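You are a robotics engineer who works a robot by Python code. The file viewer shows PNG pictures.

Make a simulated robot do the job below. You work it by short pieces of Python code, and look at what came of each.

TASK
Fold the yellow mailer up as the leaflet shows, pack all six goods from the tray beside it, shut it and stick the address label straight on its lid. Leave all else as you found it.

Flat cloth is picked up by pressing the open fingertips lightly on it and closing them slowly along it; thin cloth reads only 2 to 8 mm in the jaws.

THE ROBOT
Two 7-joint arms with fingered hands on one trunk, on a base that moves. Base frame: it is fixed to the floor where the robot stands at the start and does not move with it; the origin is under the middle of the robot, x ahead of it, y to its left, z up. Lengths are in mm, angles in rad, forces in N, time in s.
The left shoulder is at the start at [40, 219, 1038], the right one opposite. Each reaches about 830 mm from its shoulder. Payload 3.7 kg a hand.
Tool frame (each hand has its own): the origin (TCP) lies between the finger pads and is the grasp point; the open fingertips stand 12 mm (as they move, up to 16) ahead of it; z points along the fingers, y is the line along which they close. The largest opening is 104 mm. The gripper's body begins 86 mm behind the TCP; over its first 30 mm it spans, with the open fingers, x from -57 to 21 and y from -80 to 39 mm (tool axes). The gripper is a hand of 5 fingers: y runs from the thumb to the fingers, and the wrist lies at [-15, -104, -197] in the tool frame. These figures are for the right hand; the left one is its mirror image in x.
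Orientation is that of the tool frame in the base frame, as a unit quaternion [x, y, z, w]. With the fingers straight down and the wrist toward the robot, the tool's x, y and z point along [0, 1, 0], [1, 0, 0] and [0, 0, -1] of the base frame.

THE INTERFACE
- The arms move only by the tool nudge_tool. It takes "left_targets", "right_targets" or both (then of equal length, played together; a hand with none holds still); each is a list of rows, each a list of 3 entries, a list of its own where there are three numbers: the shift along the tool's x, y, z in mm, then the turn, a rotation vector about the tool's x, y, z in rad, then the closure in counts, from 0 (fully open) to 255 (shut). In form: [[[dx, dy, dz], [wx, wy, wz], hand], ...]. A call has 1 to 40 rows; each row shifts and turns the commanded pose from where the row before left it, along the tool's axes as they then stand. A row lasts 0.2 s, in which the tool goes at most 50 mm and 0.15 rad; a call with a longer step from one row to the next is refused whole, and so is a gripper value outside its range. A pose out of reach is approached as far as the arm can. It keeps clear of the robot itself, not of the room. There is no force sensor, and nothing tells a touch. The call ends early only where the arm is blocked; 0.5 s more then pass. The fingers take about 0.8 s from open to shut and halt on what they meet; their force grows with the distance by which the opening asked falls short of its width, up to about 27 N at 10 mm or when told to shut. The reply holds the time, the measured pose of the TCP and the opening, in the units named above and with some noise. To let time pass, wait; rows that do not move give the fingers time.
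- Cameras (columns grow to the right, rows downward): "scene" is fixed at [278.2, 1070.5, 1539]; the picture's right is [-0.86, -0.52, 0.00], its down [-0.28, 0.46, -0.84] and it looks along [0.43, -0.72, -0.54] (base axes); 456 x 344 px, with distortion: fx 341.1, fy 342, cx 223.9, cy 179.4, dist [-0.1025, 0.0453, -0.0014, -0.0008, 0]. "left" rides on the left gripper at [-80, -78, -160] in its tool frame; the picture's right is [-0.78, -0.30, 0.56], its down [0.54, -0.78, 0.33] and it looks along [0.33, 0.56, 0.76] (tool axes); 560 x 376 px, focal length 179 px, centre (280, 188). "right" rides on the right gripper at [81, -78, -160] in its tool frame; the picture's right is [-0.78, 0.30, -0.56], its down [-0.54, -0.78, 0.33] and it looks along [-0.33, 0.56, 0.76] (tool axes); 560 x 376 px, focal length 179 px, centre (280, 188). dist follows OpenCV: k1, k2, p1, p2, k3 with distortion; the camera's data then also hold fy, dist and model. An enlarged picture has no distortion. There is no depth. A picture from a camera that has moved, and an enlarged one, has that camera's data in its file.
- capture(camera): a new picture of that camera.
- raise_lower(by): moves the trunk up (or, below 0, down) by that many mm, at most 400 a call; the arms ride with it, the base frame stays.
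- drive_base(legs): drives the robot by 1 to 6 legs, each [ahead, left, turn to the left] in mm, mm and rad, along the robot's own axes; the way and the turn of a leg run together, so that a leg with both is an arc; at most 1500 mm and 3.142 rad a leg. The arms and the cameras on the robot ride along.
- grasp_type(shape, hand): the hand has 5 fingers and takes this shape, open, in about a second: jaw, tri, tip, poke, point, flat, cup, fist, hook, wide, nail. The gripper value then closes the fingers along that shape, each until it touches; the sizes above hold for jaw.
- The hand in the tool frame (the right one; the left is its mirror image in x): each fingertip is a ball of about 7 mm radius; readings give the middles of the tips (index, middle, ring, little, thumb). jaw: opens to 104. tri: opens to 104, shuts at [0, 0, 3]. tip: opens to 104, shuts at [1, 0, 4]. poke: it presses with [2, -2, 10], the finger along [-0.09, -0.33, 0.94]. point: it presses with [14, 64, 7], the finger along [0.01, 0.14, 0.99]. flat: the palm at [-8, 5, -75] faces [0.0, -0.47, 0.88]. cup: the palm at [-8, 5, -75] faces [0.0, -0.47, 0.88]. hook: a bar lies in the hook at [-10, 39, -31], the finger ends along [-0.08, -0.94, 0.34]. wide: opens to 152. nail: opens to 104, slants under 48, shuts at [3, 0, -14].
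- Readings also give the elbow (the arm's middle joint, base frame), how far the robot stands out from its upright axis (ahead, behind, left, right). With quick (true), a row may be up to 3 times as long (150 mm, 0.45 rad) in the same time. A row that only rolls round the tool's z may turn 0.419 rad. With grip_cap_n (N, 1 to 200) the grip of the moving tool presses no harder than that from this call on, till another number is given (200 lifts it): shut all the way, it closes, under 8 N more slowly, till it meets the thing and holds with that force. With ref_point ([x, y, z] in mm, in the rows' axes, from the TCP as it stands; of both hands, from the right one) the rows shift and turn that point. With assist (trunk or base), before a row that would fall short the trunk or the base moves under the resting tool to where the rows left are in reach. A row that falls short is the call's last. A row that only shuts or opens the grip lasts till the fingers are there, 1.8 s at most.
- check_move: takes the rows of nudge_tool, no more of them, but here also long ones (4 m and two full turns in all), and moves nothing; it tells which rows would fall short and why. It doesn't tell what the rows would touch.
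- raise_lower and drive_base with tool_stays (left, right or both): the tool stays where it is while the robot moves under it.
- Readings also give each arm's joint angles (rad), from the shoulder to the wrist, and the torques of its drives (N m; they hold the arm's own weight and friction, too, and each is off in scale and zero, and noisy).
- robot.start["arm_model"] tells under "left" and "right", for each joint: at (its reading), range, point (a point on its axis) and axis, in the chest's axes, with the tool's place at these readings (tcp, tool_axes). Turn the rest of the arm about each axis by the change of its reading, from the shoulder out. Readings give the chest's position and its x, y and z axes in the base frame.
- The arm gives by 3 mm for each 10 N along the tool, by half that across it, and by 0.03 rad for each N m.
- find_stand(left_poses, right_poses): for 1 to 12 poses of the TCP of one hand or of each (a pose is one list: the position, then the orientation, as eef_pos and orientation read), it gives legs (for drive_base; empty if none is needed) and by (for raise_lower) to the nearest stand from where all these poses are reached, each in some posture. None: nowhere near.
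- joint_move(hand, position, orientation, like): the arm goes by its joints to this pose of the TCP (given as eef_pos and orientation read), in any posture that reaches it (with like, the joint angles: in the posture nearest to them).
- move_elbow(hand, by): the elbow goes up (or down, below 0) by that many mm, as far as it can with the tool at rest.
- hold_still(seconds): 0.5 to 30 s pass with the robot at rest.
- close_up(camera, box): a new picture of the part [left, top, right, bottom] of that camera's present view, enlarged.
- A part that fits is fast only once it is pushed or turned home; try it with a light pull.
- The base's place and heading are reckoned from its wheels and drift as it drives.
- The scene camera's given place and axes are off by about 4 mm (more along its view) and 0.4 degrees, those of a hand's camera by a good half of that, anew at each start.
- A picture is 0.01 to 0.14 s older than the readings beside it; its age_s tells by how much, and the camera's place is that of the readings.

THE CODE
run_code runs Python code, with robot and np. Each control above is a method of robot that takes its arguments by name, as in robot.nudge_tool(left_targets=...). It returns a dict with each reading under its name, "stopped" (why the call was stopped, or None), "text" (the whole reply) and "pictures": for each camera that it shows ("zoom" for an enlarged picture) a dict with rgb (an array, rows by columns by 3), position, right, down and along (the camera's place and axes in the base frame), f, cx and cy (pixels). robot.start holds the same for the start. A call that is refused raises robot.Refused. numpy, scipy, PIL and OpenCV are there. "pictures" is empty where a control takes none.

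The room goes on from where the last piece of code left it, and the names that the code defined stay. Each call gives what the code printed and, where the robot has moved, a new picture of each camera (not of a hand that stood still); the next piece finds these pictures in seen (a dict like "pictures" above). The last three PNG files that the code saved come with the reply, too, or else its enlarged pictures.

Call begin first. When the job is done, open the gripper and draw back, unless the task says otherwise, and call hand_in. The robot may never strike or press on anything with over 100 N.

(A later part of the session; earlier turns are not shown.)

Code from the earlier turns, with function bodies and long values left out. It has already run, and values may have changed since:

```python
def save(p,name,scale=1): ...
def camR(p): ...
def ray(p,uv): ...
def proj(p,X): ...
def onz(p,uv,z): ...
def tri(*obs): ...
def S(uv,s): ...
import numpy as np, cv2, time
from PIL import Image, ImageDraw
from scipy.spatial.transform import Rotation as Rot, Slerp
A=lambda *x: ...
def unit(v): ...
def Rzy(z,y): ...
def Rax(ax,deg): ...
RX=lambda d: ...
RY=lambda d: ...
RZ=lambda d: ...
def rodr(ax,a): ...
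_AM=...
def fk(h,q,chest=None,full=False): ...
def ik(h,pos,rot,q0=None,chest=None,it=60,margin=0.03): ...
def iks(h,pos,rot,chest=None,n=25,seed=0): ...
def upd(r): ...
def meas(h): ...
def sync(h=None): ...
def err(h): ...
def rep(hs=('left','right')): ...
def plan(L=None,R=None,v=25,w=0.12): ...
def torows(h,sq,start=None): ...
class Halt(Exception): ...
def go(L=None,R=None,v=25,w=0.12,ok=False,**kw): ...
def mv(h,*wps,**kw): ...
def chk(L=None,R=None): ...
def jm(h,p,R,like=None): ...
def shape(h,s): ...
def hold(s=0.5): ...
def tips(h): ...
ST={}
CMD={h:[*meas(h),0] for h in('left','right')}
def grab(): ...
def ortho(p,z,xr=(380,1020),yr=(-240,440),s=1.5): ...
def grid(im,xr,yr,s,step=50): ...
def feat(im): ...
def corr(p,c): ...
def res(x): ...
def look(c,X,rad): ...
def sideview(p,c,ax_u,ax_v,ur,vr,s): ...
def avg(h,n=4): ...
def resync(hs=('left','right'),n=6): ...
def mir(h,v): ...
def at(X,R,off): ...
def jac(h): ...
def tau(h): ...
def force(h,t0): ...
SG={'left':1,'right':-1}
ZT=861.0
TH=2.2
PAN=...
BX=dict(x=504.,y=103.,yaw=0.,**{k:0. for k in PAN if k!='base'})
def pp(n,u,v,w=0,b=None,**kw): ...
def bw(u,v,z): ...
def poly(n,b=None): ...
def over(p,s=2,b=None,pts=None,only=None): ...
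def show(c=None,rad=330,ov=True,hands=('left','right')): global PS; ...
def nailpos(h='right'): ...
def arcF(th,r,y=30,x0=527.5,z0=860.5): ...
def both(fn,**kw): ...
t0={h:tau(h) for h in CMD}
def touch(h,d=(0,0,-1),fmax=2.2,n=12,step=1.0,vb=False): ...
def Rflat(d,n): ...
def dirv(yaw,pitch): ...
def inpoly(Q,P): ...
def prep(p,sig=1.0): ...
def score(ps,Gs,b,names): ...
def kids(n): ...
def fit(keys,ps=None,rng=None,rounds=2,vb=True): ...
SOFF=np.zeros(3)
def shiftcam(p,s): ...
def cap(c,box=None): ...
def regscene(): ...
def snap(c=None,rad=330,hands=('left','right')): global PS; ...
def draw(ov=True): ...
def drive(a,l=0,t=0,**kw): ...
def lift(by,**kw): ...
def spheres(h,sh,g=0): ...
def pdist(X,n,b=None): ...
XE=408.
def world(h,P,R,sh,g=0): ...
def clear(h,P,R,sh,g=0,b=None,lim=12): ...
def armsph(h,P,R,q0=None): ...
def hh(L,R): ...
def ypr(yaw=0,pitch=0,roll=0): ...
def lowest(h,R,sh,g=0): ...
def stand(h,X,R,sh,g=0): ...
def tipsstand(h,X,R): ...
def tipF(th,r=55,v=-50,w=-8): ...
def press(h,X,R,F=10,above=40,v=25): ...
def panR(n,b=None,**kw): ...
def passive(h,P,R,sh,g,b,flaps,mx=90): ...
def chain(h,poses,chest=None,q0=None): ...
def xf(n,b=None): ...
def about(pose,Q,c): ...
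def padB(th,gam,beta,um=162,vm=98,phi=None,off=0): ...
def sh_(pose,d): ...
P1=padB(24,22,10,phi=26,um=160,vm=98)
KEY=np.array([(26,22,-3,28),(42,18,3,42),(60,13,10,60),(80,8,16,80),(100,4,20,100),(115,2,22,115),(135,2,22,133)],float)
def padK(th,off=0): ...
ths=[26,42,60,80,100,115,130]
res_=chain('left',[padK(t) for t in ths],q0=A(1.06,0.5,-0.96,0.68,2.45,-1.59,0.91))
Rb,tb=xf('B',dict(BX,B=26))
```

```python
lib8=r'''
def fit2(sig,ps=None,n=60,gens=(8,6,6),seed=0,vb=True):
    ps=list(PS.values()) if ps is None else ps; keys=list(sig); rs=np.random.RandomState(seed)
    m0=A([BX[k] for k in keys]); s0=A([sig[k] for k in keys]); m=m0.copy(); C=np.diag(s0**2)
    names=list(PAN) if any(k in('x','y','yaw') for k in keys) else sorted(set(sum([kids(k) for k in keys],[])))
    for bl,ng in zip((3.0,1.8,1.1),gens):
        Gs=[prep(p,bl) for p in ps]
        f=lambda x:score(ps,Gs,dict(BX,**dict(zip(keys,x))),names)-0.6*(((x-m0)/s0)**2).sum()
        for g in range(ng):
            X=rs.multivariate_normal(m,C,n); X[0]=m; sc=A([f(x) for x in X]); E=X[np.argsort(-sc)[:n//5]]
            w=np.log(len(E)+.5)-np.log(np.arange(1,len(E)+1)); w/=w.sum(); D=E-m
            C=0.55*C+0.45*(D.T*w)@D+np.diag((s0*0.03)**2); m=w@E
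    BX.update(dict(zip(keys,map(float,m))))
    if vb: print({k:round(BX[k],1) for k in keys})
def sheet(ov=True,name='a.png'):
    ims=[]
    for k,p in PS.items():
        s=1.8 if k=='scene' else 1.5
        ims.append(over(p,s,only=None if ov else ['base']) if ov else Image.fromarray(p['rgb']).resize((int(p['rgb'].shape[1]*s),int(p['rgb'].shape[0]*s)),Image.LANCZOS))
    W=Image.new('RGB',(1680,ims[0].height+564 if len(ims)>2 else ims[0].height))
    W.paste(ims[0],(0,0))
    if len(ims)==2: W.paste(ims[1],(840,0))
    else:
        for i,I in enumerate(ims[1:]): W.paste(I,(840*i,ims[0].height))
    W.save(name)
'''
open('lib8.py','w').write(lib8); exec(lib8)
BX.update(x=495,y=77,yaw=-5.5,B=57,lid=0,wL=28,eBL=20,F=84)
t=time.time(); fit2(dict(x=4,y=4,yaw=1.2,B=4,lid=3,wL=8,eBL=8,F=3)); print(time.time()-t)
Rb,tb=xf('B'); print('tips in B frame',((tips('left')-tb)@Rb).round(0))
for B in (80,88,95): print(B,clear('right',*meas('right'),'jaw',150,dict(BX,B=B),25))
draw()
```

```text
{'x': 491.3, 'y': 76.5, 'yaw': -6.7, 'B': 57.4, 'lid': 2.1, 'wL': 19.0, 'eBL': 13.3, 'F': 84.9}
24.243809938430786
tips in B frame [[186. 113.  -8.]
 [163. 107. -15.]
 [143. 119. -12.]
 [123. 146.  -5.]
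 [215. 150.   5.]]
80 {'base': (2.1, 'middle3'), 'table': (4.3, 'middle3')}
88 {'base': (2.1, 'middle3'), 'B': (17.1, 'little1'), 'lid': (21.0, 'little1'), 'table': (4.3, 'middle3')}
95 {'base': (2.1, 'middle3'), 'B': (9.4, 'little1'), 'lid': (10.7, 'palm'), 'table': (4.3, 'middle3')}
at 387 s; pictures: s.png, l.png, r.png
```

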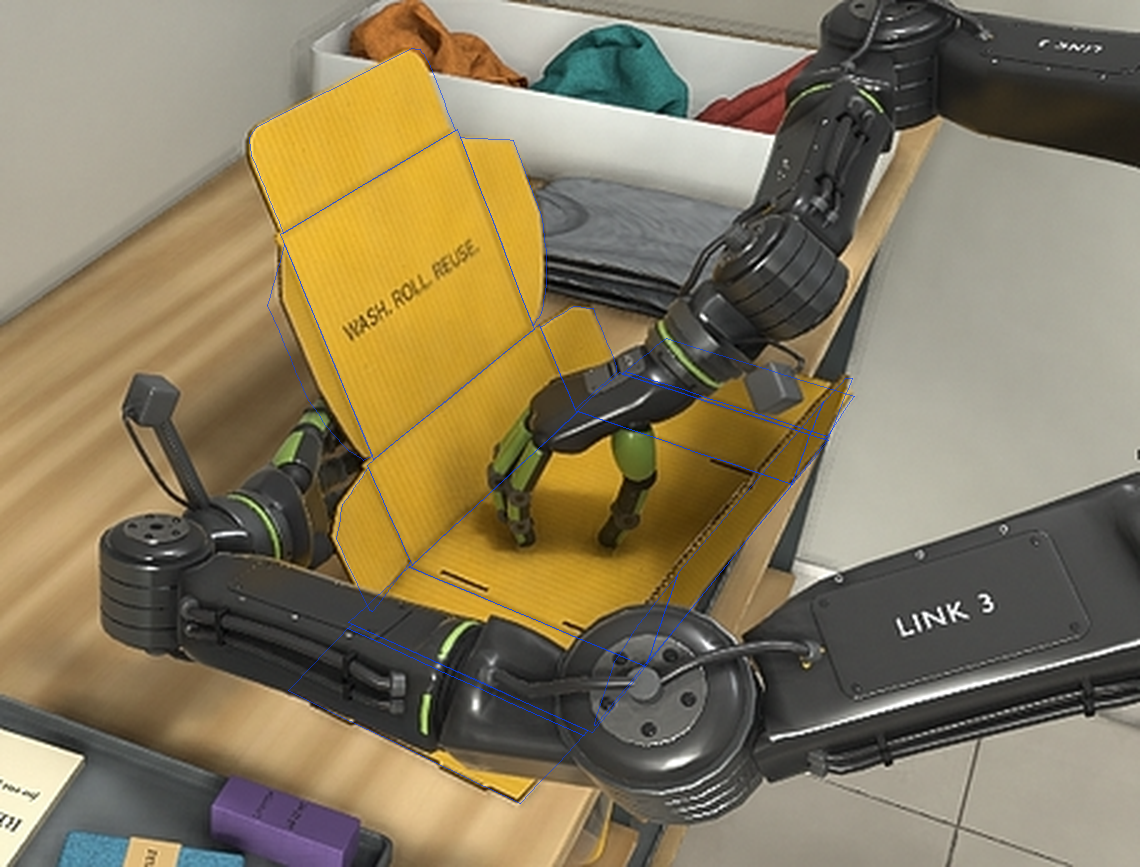

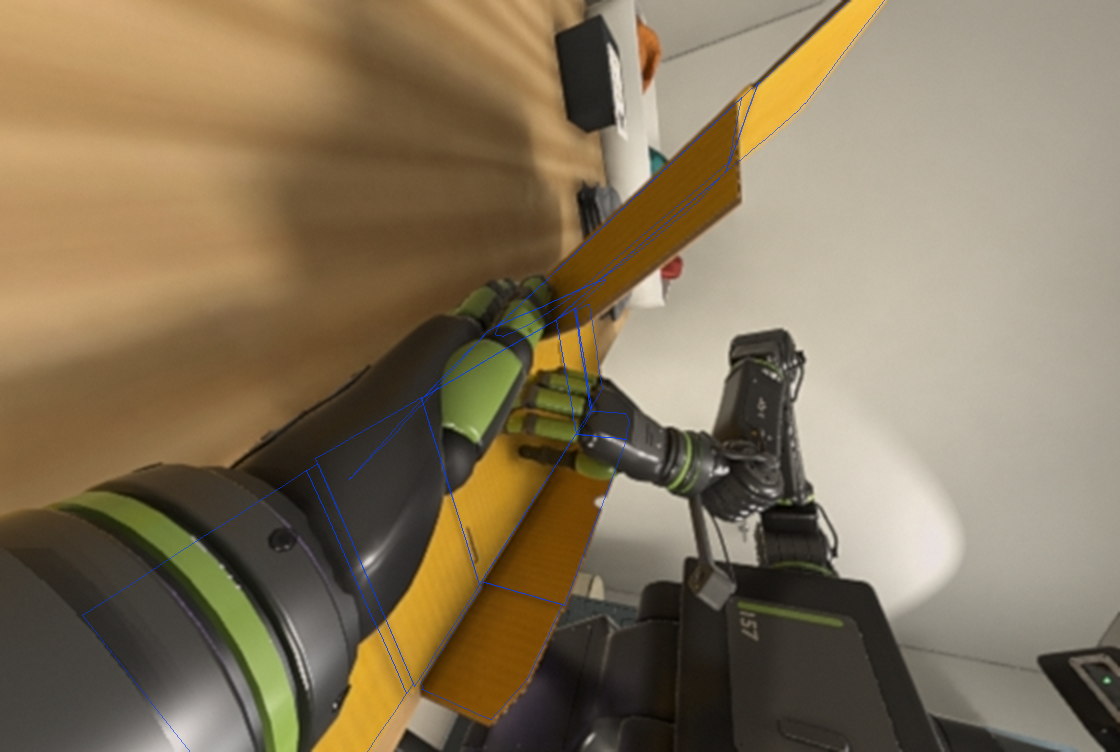

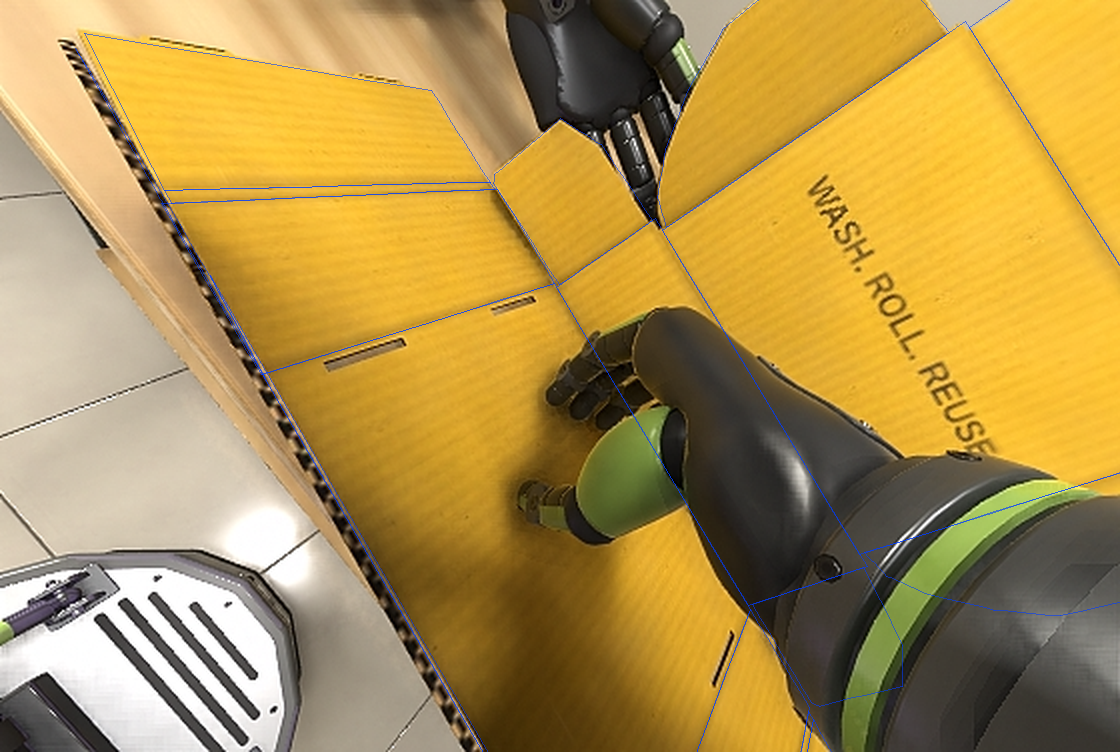

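```python
mv('left',*[padK(t) for t in np.linspace(63,96,12)],v=6,w=0.06); hold(); print(force('left',t0['left']),force('right',t0['right']))
BX['B']=92; snap(rad=420); fit2(dict(x=4,y=3,yaw=1.2,B=4,lid=3,wL=8),n=40); sheet(name='a.png')
mv('left',*[padK(t) for t in np.linspace(92,48,8)],v=8,w=0.08); hold()
BX['B']=58; snap(rad=420); fit2(dict(x=3,y=3,yaw=1,B=6,lid=3,wL=8,eBL=8),n=40); sheet(name='b.png')
```

```text
[-3.733 -7.285 -3.232] [-2.364 -5.133 18.985]
{'x': 491.1, 'y': 76.7, 'yaw': -7.0, 'B': 97.1, 'lid': 1.3, 'wL': 22.1}
{'x': 493.1, 'y': 75.5, 'yaw': -6.1, 'B': 52.4, 'lid': 3.1, 'wL': 4.8, 'eBL': 25.1}
at 395 s; pictures: scene, left, a.png, b.png
```

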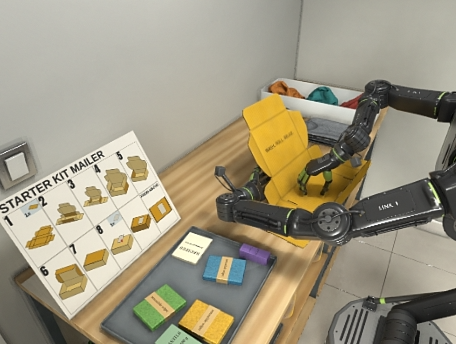

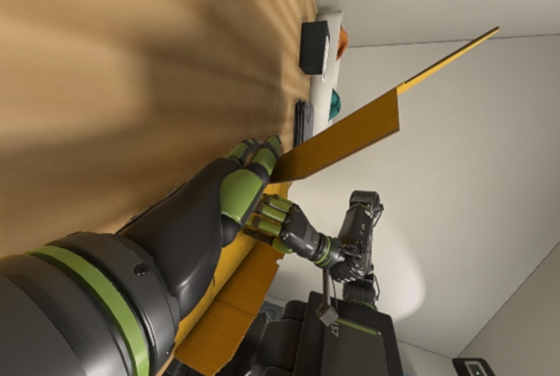

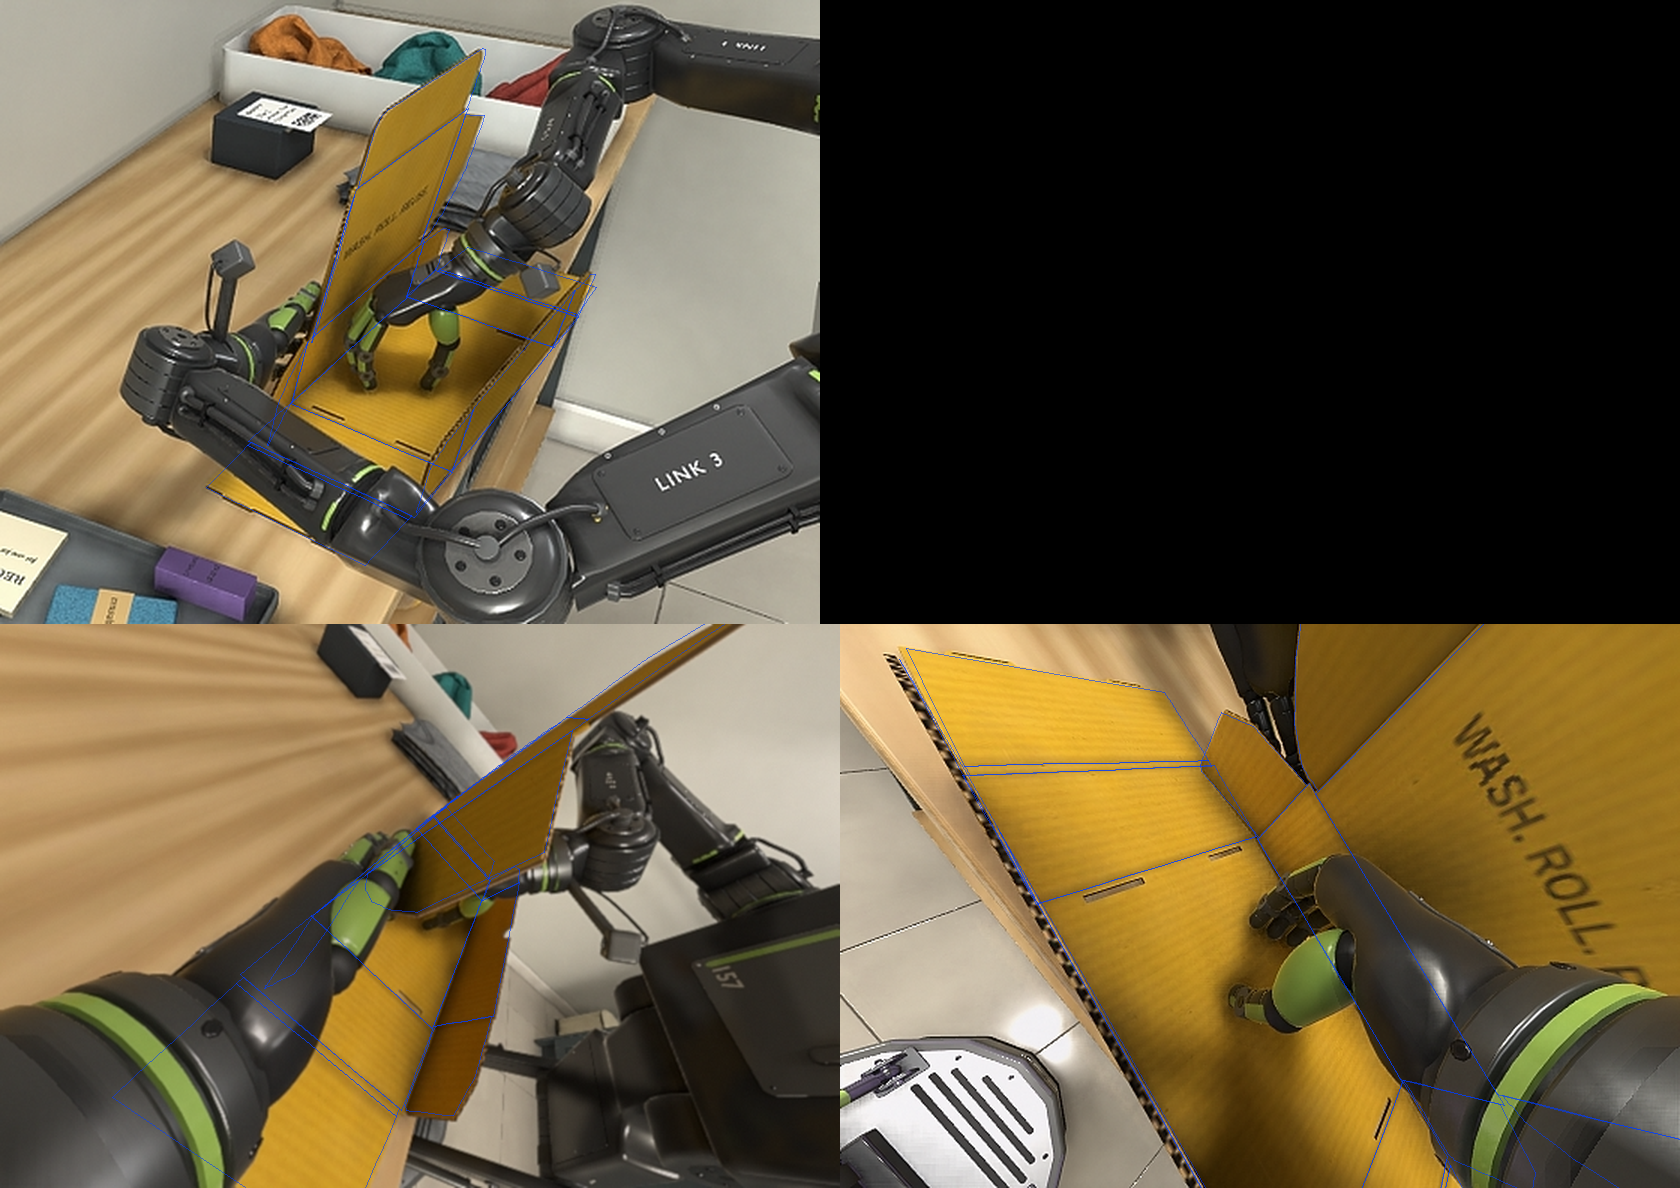

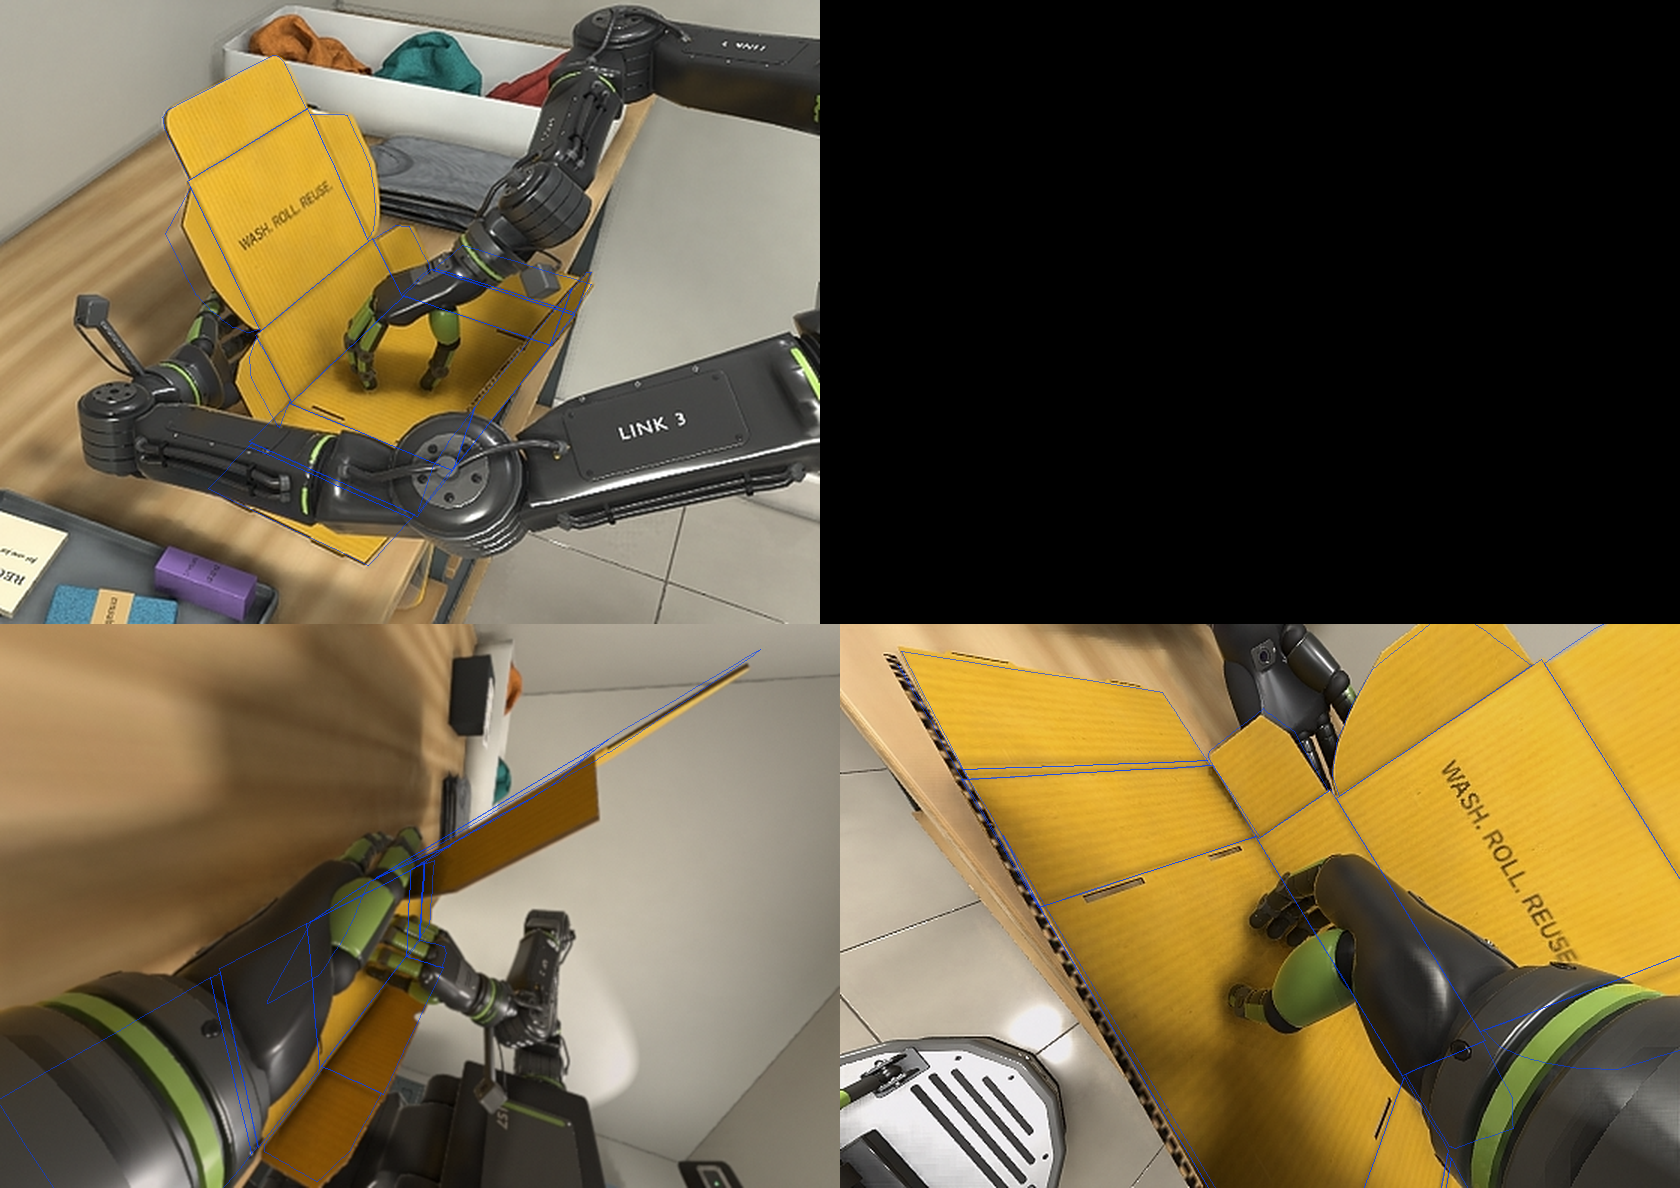

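```python
BX.update(x=492.5,y=76,yaw=-6.5,B=55,lid=0,wL=28,eBL=5,F=84)
mv('right',(CMD['right'][0]+A(0,0,20),),v=6); mv('right',(CMD['right'][0]+A(-10,0,85),),v=20); hold(); print(err('right'))
RH=ypr(10,10); T=RH.apply(A(ST['right_fingertips'])); print(T)
PH=bw(-78,70,TH)-A(0,0,T[:3,2].min()-7)
print(ik('right',PH,RH),clear('right',PH,RH,'jaw',150,dict(BX,B=132,lid=5),30),hh((*padK(130),'flat',0),(PH,RH,'jaw',150)))
mv('right',(PH+A(0,0,95),RH),v=20); mv('right',(PH+A(0,0,7),),v=12); hold(); print(err('right')); t0['right']=tau('right')
mv('right',(PH+A(0,0,-7),),v=3); hold(); print(force('right',t0['right']),err('right'),tips('right'))
snap(rad=420); fit2(dict(x=3,y=3,yaw=1,B=4,F=3),n=40); sheet(name='b.png')
```

```text
(array([-1.318, -0.999,  1.069]), array([0.02 , 0.179, 0.252]))
[[ 28.458   7.652   1.537]
 [ 29.54   -8.913   1.143]
 [ 30.446 -25.89    4.775]
 [ 30.2   -40.732  17.062]
 [-27.495  -1.581  -8.512]]
(array([ 1.376,  0.075, -1.888,  2.163,  0.504, -1.822,  2.051]), 2.3188986380866396e-05) {'base': (-0.3, 'middle3'), 'F': (5.9, 'palm'), 'lid': (25.3, 'palm'), 'table': (1.9, 'middle3')} (65, 'thumb3', 'palm')
(array([-2.126, -0.68 ,  0.643]), array([-0.097,  0.012,  0.397]))
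[ 0.952  0.396 11.443] (array([0.174, 0.92 , 7.043]), array([ 0.004, -0.88 ,  0.484])) [[451.354 162.181 870.429]
 [451.167 145.127 870.691]
 [453.687 129.668 874.342]
 [453.378 114.822 886.624]
 [395.753 153.487 860.167]]
{'x': 487.2, 'y': 77.4, 'yaw': -6.7, 'B': 53.4, 'F': 88.1}
at 404 s; pictures: scene, right, b.png
```

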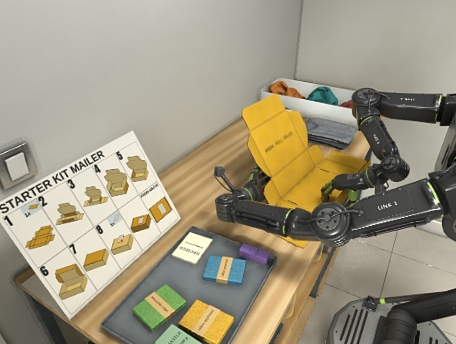

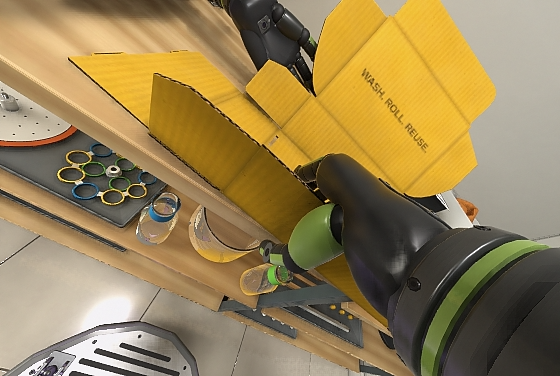

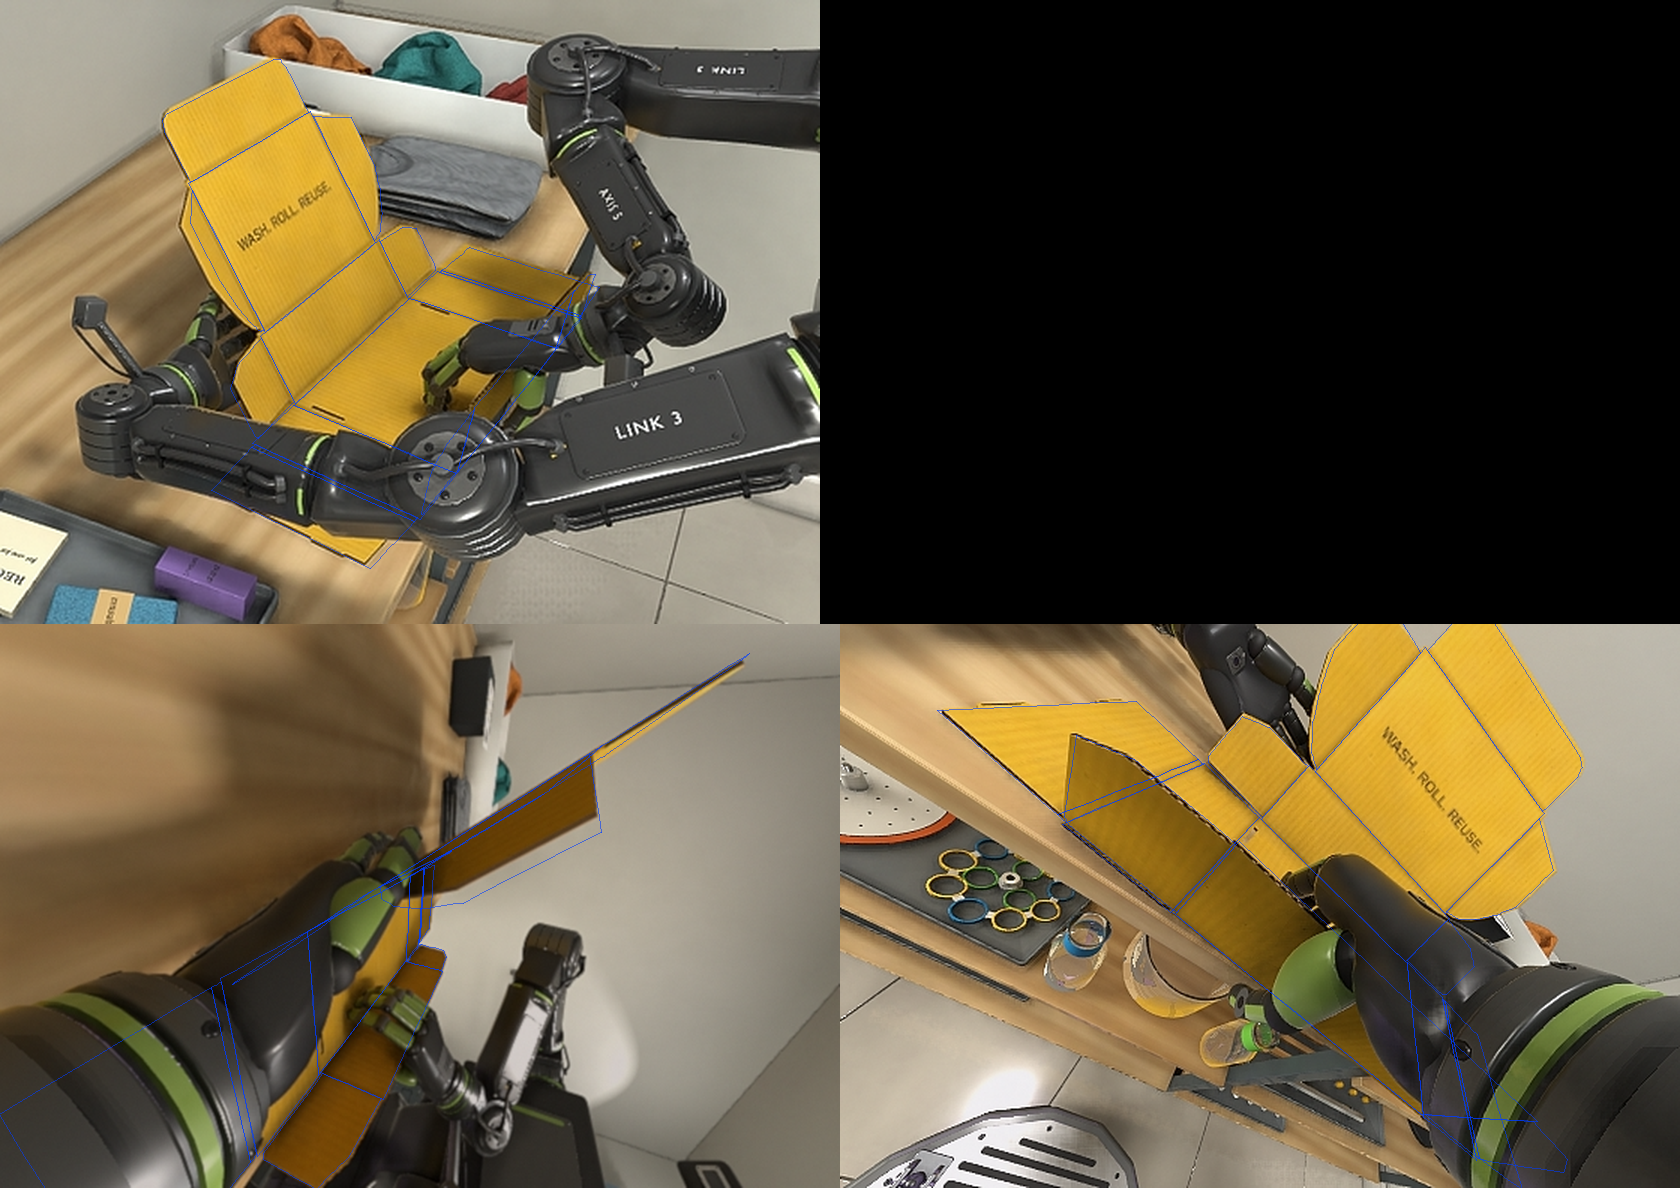

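```python
BX.update(x=491,y=76.5,yaw=-6.7)
mv('right',(CMD['right'][0]+A(0,0,-3),),v=3); hold(); print(force('right',t0['right']))
mv('left',*[padK(t) for t in np.linspace(50,105,14)],v=6,w=0.06); hold(); print(force('left',t0['left']),force('right',t0['right']))
mv('left',*[padK(t) for t in np.linspace(105,127,8)],v=5,w=0.05); hold(); print(force('left',t0['left']),force('right',t0['right']))
BX['B']=127; snap(rad=420); fit2(dict(x=4,y=3,yaw=1.2,B=4,lid=3),n=40); sheet(name='a.png')
mv('left',*[padK(t) for t in np.linspace(122,70,10)],v=8,w=0.08); hold()
BX['B']=87; snap(rad=420); fit2(dict(x=3,y=3,yaw=1,B=6,lid=3,wL=5),n=40); sheet(name='b.png')
```

```text
[ 1.026 -3.494 19.795]
[-1.634 -8.778 -2.676] [ 0.404 -3.119 20.331]
[  8.848 -10.696   5.646] [ 1.333 -1.654 19.251]
{'x': 495.3, 'y': 79.5, 'yaw': -2.9, 'B': 122.6, 'lid': -4.4}
{'x': 494.4, 'y': 81.2, 'yaw': -3.4, 'B': 92.4, 'lid': 0.2, 'wL': 21.9}
at 421 s; pictures: scene, left, a.png, b.png
```

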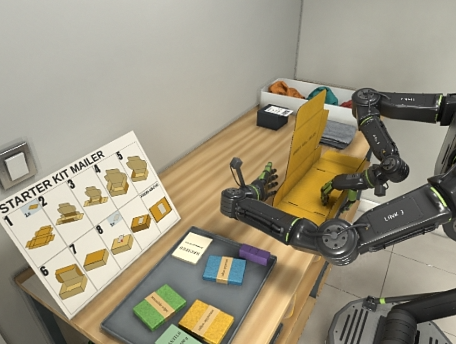

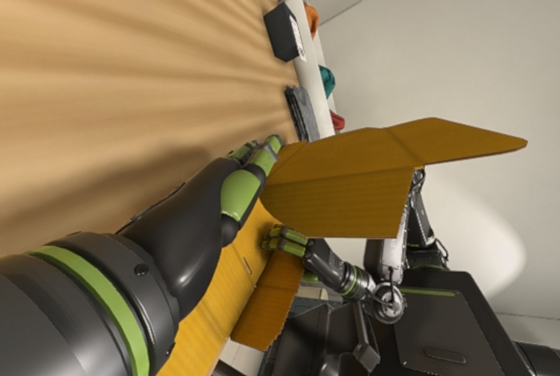

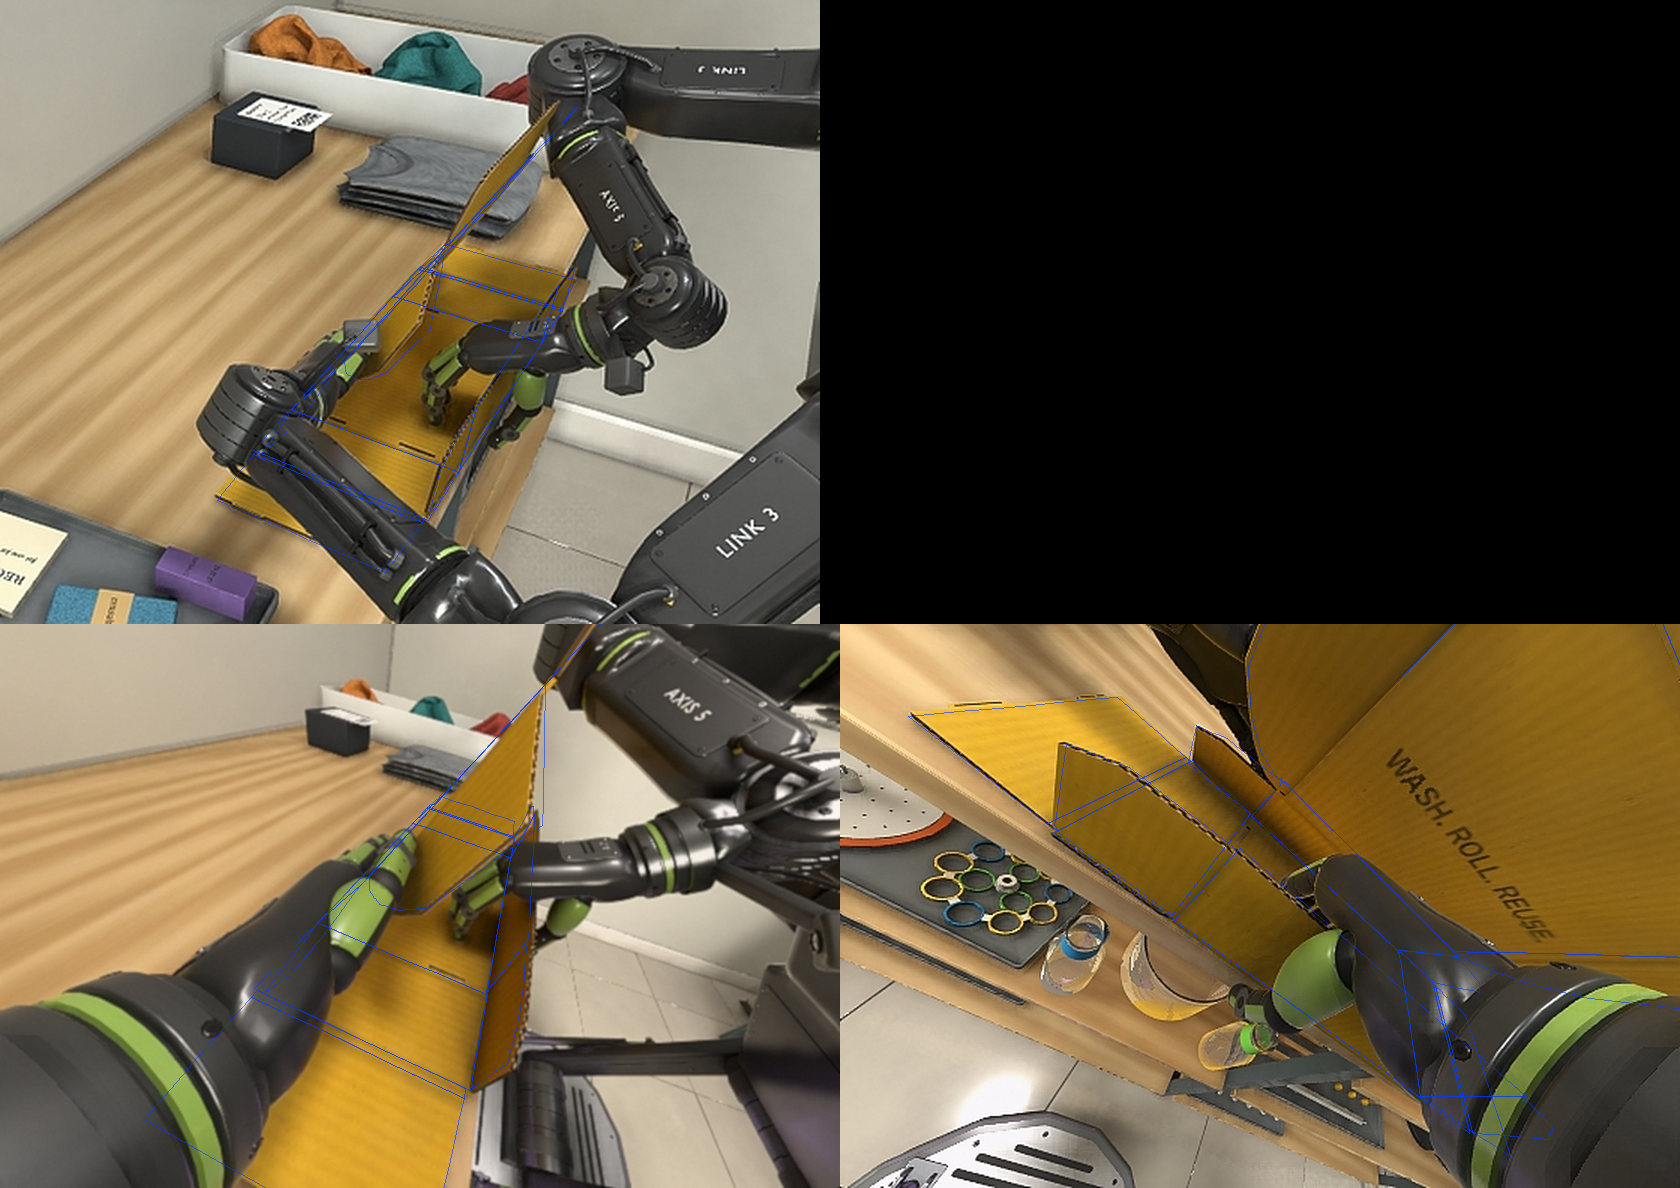

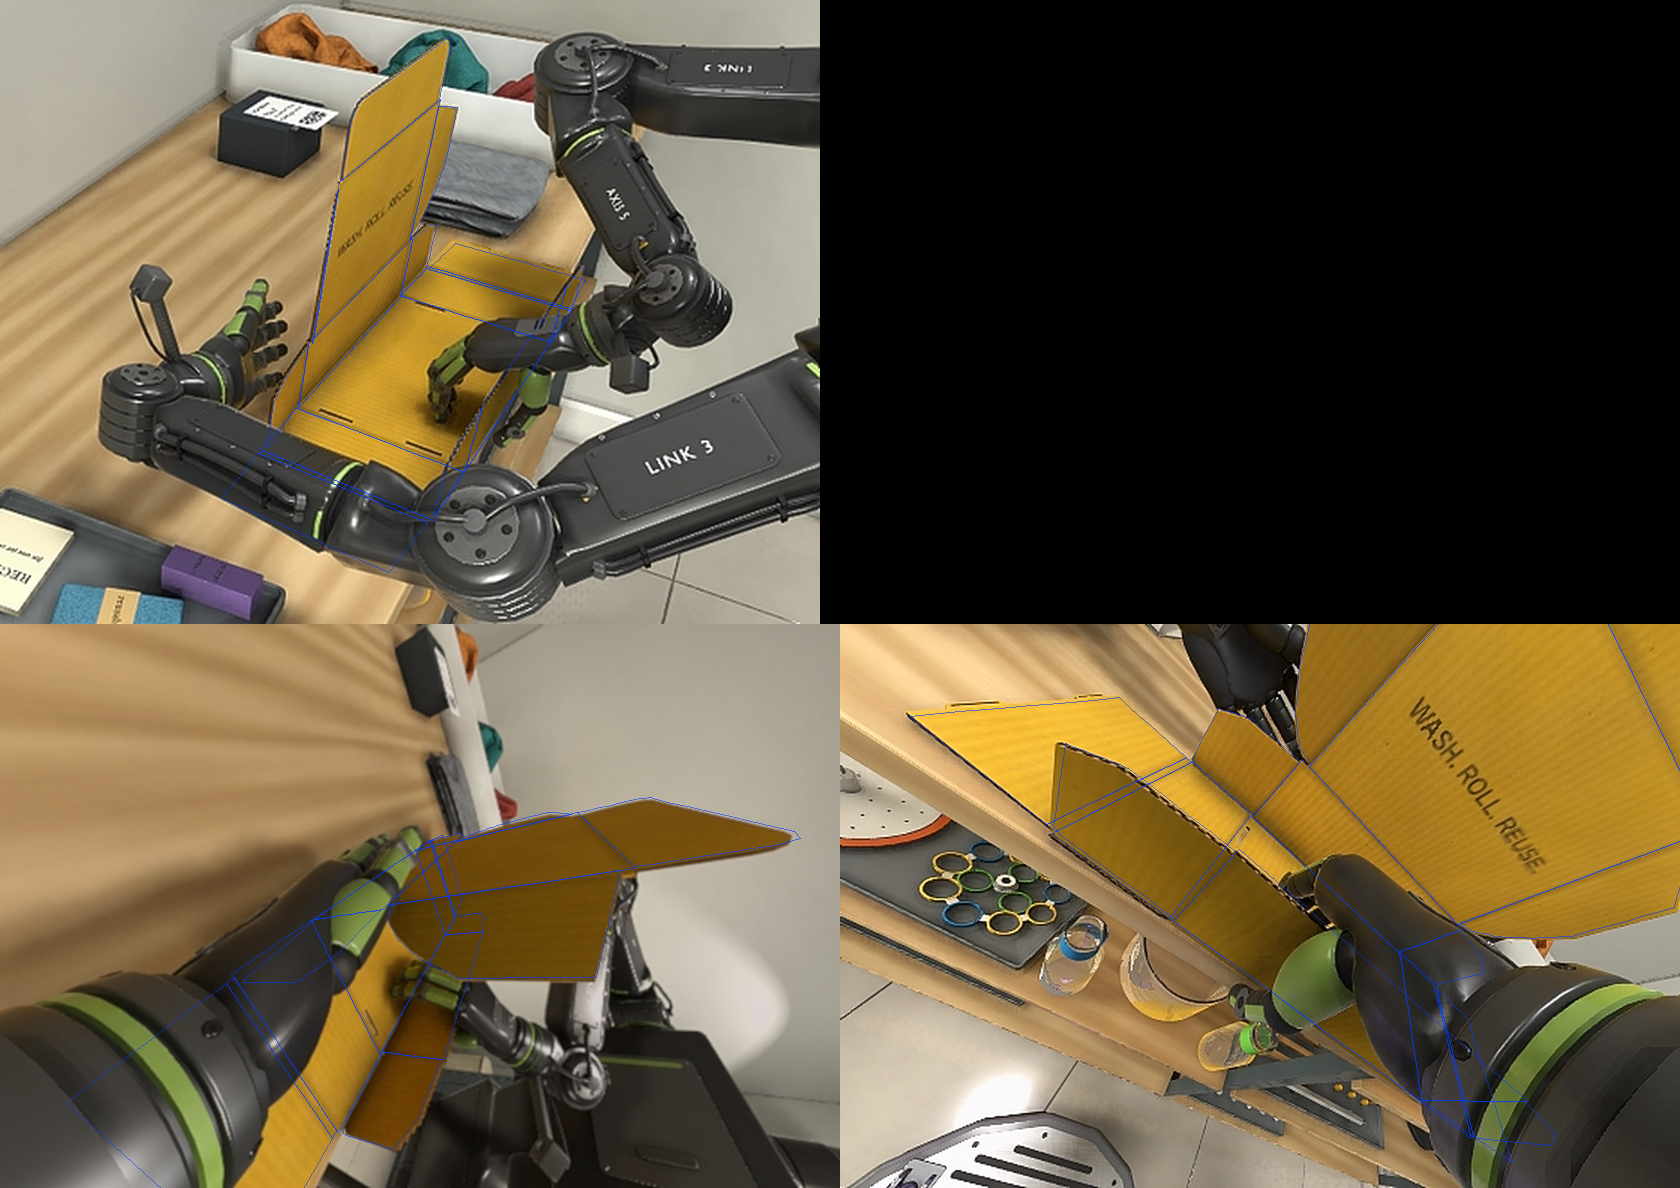

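```python
lib9=r'''
OBS={'shirts':((495,-480,0),(740,-250,42)),'disp':((800,-410,0),(940,-280,85)),'bin':((430,-800,0),(1030,-495,130)),
'tray':((478,448,0),(765,860,22)),'oil':((500,455,0),(595,500,40)),'goods':((495,500,0),(715,860,36)),'leaflet':((810,440,0),(1030,900,330))}
def obsclear(X,r,nm,lim):
    out={}
    for k,(a,b) in OBS.items():
        a=A(a)+A(SOFF[0],SOFF[1],ZT); b=A(b)+A(SOFF[0],SOFF[1],ZT); d=np.linalg.norm(X-np.clip(X,a,b),axis=1)-r; i=d.argmin()
        if d[i]<lim: out[k]=(round(float(d[i])),str(nm[i]))
    return out
def full(h,P,R,sh,g=0,b=None,lim=10,q0=None,skip=()):
    X,r,nm=world(h,P,R,sh,g); q,e=ik(h,P,R,q0); J=fk(h,q,None,True)[2]
    F=np.vstack([J[5]+(J[3]-J[5])*s for s in np.linspace(0,1,8)]+[J[3]+(J[1]-J[3])*s for s in np.linspace(0,1,6)])
    X=np.vstack([X,F]); r=np.r_[r,np.full(8,56.),np.full(6,65.)]; nm=np.r_[nm,['fore']*8,['upper']*6]; out={}
    for n in PAN:
        if n in skip: continue
        d=pdist(X,n,b)-r; i=d.argmin()
        if d[i]<lim: out[n]=(round(float(d[i])),str(nm[i]))
    d=np.hypot(np.maximum(0,XE+SOFF[0]-X[:,0]),np.maximum(0,X[:,2]-ZT))-r; i=d.argmin()
    if d[i]<lim and 'table' not in skip: out['table']=(round(float(d[i])),str(nm[i]))
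    out.update(obsclear(X,r,nm,max(lim,20)))
    m=_AM[h]['rng']; return q,e,np.minimum(q-m[:,0],m[:,1]-q).min(),out
def audit(h,items,sh,lim=10,skip=(),q0=None):
    q=q0; bad=False
    for lab,P,R,g,b in items:
        q,e,m,o=full(h,P,R,sh,g,b,lim,q,skip); bad|=e>0.005
        print(lab,'OK' if e<0.005 else 'UNREACH %.3f'%e,'m%.2f'%m,'el%.2f'%q[3],' '.join(f'{k}:{v[0]}({v[1]})' for k,v in o.items()))
    return not bad
TIP={'point':A(13,58.4,3.5),'poke':A(2,0,3),'flat':A(-11.5,104,-17)}
def pushpose(h,n,u,v,R,sh,b,g=0,tip=None,side=-1,gap=0):
    off=mir(h,TIP[sh] if tip is None else tip); N=xf(n,b)[0][:,2]*side; P=at(pp(n,u,v,side*(8.1+gap),b),R,off)
    for k in range(6):
        X,r,nm=world(h,P,R,sh,g); near=np.linalg.norm(X-P-R.apply(off),axis=1)<35; d=(pdist(X[near],n,b)-r[near]).min()-gap
        if d>-0.2: break
        P=P+N*min(-d,4)
    return P,R
def earpose(h,w,a,b=None,r=60,z=32,gap=0):
    s=SG[h]; n='e'+w+('L' if s>0 else 'R'); b=dict(BX if b is None else b,**{n:a})
    yaw=np.interp(a,[0,60,125],[-95,-85,-62]) if w=='B' else np.interp(a,[0,60,125],[-55,-65,-88])
    return pushpose(h,n,(86.5+z)*(1 if w=='B' else -1),s*(130.5+r),ypr(s*yaw,26),'point',b,gap=gap)
'''
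open('lib9.py','w').write(lib9); exec(lib9)
BX.update(x=494.4,y=81,yaw=-3.3,B=92,lid=0,wL=22,eBL=3,F=87)
mv('left',sh_(padK(75),(0,70,10)),sh_(padK(85),(-10,125,40)),v=20)
shape('left','point')
mv('right',(CMD['right'][0]+A(0,0,25),),v=6); mv('right',(CMD['right'][0]+A(0,0,80),),v=20); hold(); print(err('right'),err('left'))
RH=ypr(8,0); PH=stand('right',bw(76,-20,TH),RH,'jaw',128)
for B in (90,85,80,76): print(B,clear('right',PH,RH,'jaw',128,dict(BX,B=B),12))
b0=dict(BX,B=84)
audit('left',[(a,*earpose('left','B',a,b0),0,dict(b0,eBL=a)) for a in (-10,10,30,60,90,110,125)],'point',lim=14,q0=A(1.2,.7,-1.1,1.2,1.3,-1.3,0))
print(hh((*earpose('left','B',125,b0),'point',0),(PH,RH,'jaw',128)))
```

```text
(array([-2.226, -0.08 ,  1.543]), array([-0.097,  0.012,  0.397])) (array([-2.04 ,  1.149, -2.197]), array([-0.191, -0.263, -0.505]))
90 {'base': (0.0, 'middle3'), 'B': (-8.8, 'middle2'), 'lid': (-2.3, 'palm'), 'table': (2.2, 'middle3')}
85 {'base': (0.0, 'middle3'), 'B': (-6.1, 'middle1'), 'lid': (4.7, 'ring1'), 'table': (2.2, 'middle3')}
80 {'base': (0.0, 'middle3'), 'B': (-1.9, 'ring2'), 'lid': (10.5, 'ring1'), 'table': (2.2, 'middle3')}
76 {'base': (0.0, 'middle3'), 'B': (0.1, 'ring2'), 'table': (2.2, 'middle3')}
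-10 OK m0.26 el0.32 eBL:0(index2)
10 OK m0.38 el0.77 eBL:0(index3)
30 OK m0.51 el1.05 eBL:0(index3)
60 OK m0.70 el1.35 eBL:0(index3)
90 OK m0.83 el1.67 eBL:0(index3)
110 OK m0.70 el1.82 eBL:0(index3)
125 OK m0.61 el1.90 eBL:0(index3)
(95, 'index3', 'index1')
at 428 s; pictures: scene, right, left
```

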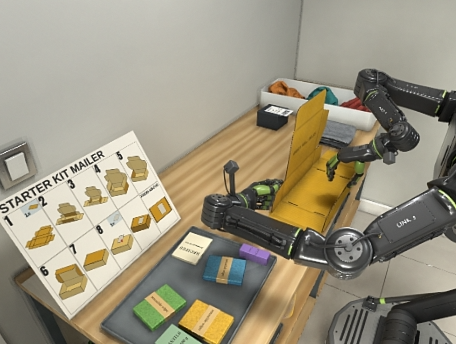

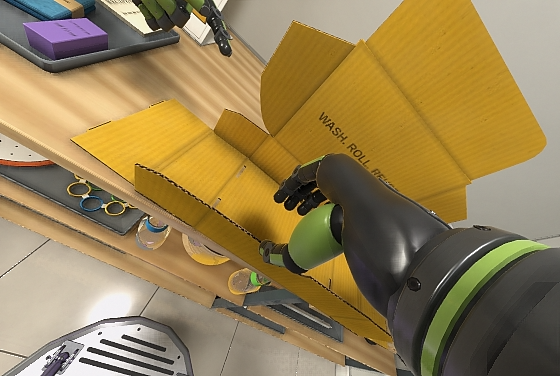

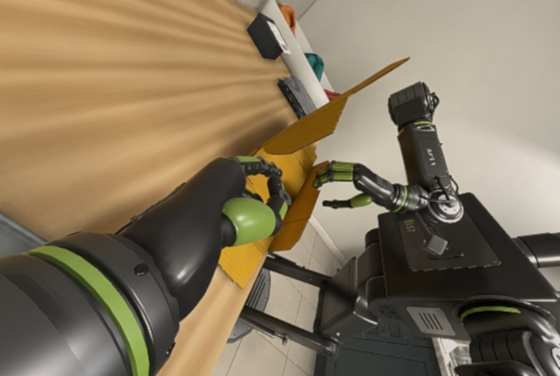

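```python
lib10=r'''
def zero(h,k=0.6):
    hold(); e=err(h); CMD[h][0]=CMD[h][0]+k*e[0]; CMD[h][1]=Rot.from_rotvec(np.radians(e[1])*k)*CMD[h][1]
def maxB(h,P,R,g):
    X,r,nm=world(h,P,R,'jaw',g)
    for B in np.arange(60,110,.5):
        b=dict(BX,B=B)
        if min((pdist(X,n,b)-r).min() for n in('B','lid'))<0: return B
    return 110
def seat(h,P,R,F=12,v=12):
    mv(h,(P+A(0,0,7),R),v=v); zero(h); mv(h,(P+A(0,0,6),R),v=v); hold(); t0[h]=tau(h)
    mv(h,(P-A(0,0,F*0.4),R),v=4); hold(); f=force(h,t0[h])
    for k in range(4):
        if f[2]>F*0.85: break
        mv(h,(CMD[h][0]-A(0,0,min(3,(F-f[2])*0.5)),),v=4); hold(); f=force(h,t0[h])
    print('seat',h,f.round(1),(CMD[h][0]-P).round(1))
def backhold(h,v,B=86,yaw=5,F=12,g=128,u=62):
    R=ypr(-SG[h]*yaw,0); c=bw(u,v,TH); P=stand(h,c,R,'jaw',g)
    mv(h,(P+A(-15,0,95),R,g),v=25); mv(h,(P+A(-6,0,25),R),v=15); seat(h,P,R,F)
    lean(h,B,c+A(0,0,7),g)
def lean(h,B,c,g=128):
    ax=RZ(BX['yaw']).apply([0,1,0]); P,R=CMD[h][:2]; dz=A(0,0,meas(h)[0][2]-P[2]); HOLDC[h]=(c,g)
    for a in np.arange(-6,30,1.):
        p=about((P+dz,R),Rax(ax,a),c)
        if maxB(h,*p,g)<=B: break
    print('lean',a); mv(h,(p[0]-dz,p[1]),w=0.04,v=4)
HOLDC={}
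def unhold(h,up=100):
    mv(h,(CMD[h][0]+A(-3,0,16),),v=4); mv(h,(CMD[h][0]+A(-22,0,up-16),),v=20); zero(h)
'''
open('lib10.py','w').write(lib10); exec(lib10)
zero('right'); zero('left')
backhold('right',-20,B=86)
b0=dict(BX,B=86)
E=lambda a,**k: earpose('left','B',a,b0,**k)
mv('left',sh_(E(-14),(-10,60,70)),v=20,w=0.1); mv('left',sh_(E(-14),(0,40,5)),E(-14),v=12); hold(); rep()
snap(rad=400); sheet(name='a.png')
mv('left',*[E(a) for a in np.linspace(-10,120,24)],v=6,w=0.06); hold()
BX.update(B=86,eBL=118); snap(rad=400); fit2(dict(x=3,y=3,yaw=1,B=3,eBL=6),n=40); sheet(name='b.png')
```

```text
seat right [-0.8 -1.7 11.6] [ 0.   0.  -4.8]
lean 10.0
STOP None | clock: 442.6
left_eef_pos: [634.7, 367.1, 928.9]
left_orientation: [0.971, -0.073, -0.017, 0.225]
left_width: 0.0
left_shape: point
left_fingertips: [[-14.1, 62.6, 0.0], [9.9, -7.5, -57.9], [25.0, -10.1, -62.8], [37.4, -9.7, -67.4], [-17.8, 31.0, -27.4]]
left_joint angles: [1.304, 0.431, -0.731, 0.199, 1.84, -1.911, -1.888]
left_joint torques: [17.25, 2.28, 1.34, 5.17, 0.89, -0.39, 0.02]
left_elbow: [400.9, 445.7, 1109.8]
left hand out of reach, approached as far as the arm can: row 2 (row 2: th
L [634.7 367.1 928.9] err [-7.8 56.3 59.3] [-0.1  0.  -0.3] w 0.0 q [ 1.3   0.43 -0.73  0.2   1.84 -1.91 -1.89]
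Traceback (most recent call last):
  File "code49", line 37, in <module>
    mv('left',sh_(E(-14),(-10,60,70)),v=20,w=0.1); mv('left',sh_(E(-14),(0,40,5)),E(-14),v=12); hold(); rep()
                                                   ~~^^^^^^^^^^^^^^^^^^^^^^^^^^^^^^^^^^^^^^^^^
Halt
at 443 s; pictures: scene, right, left
```

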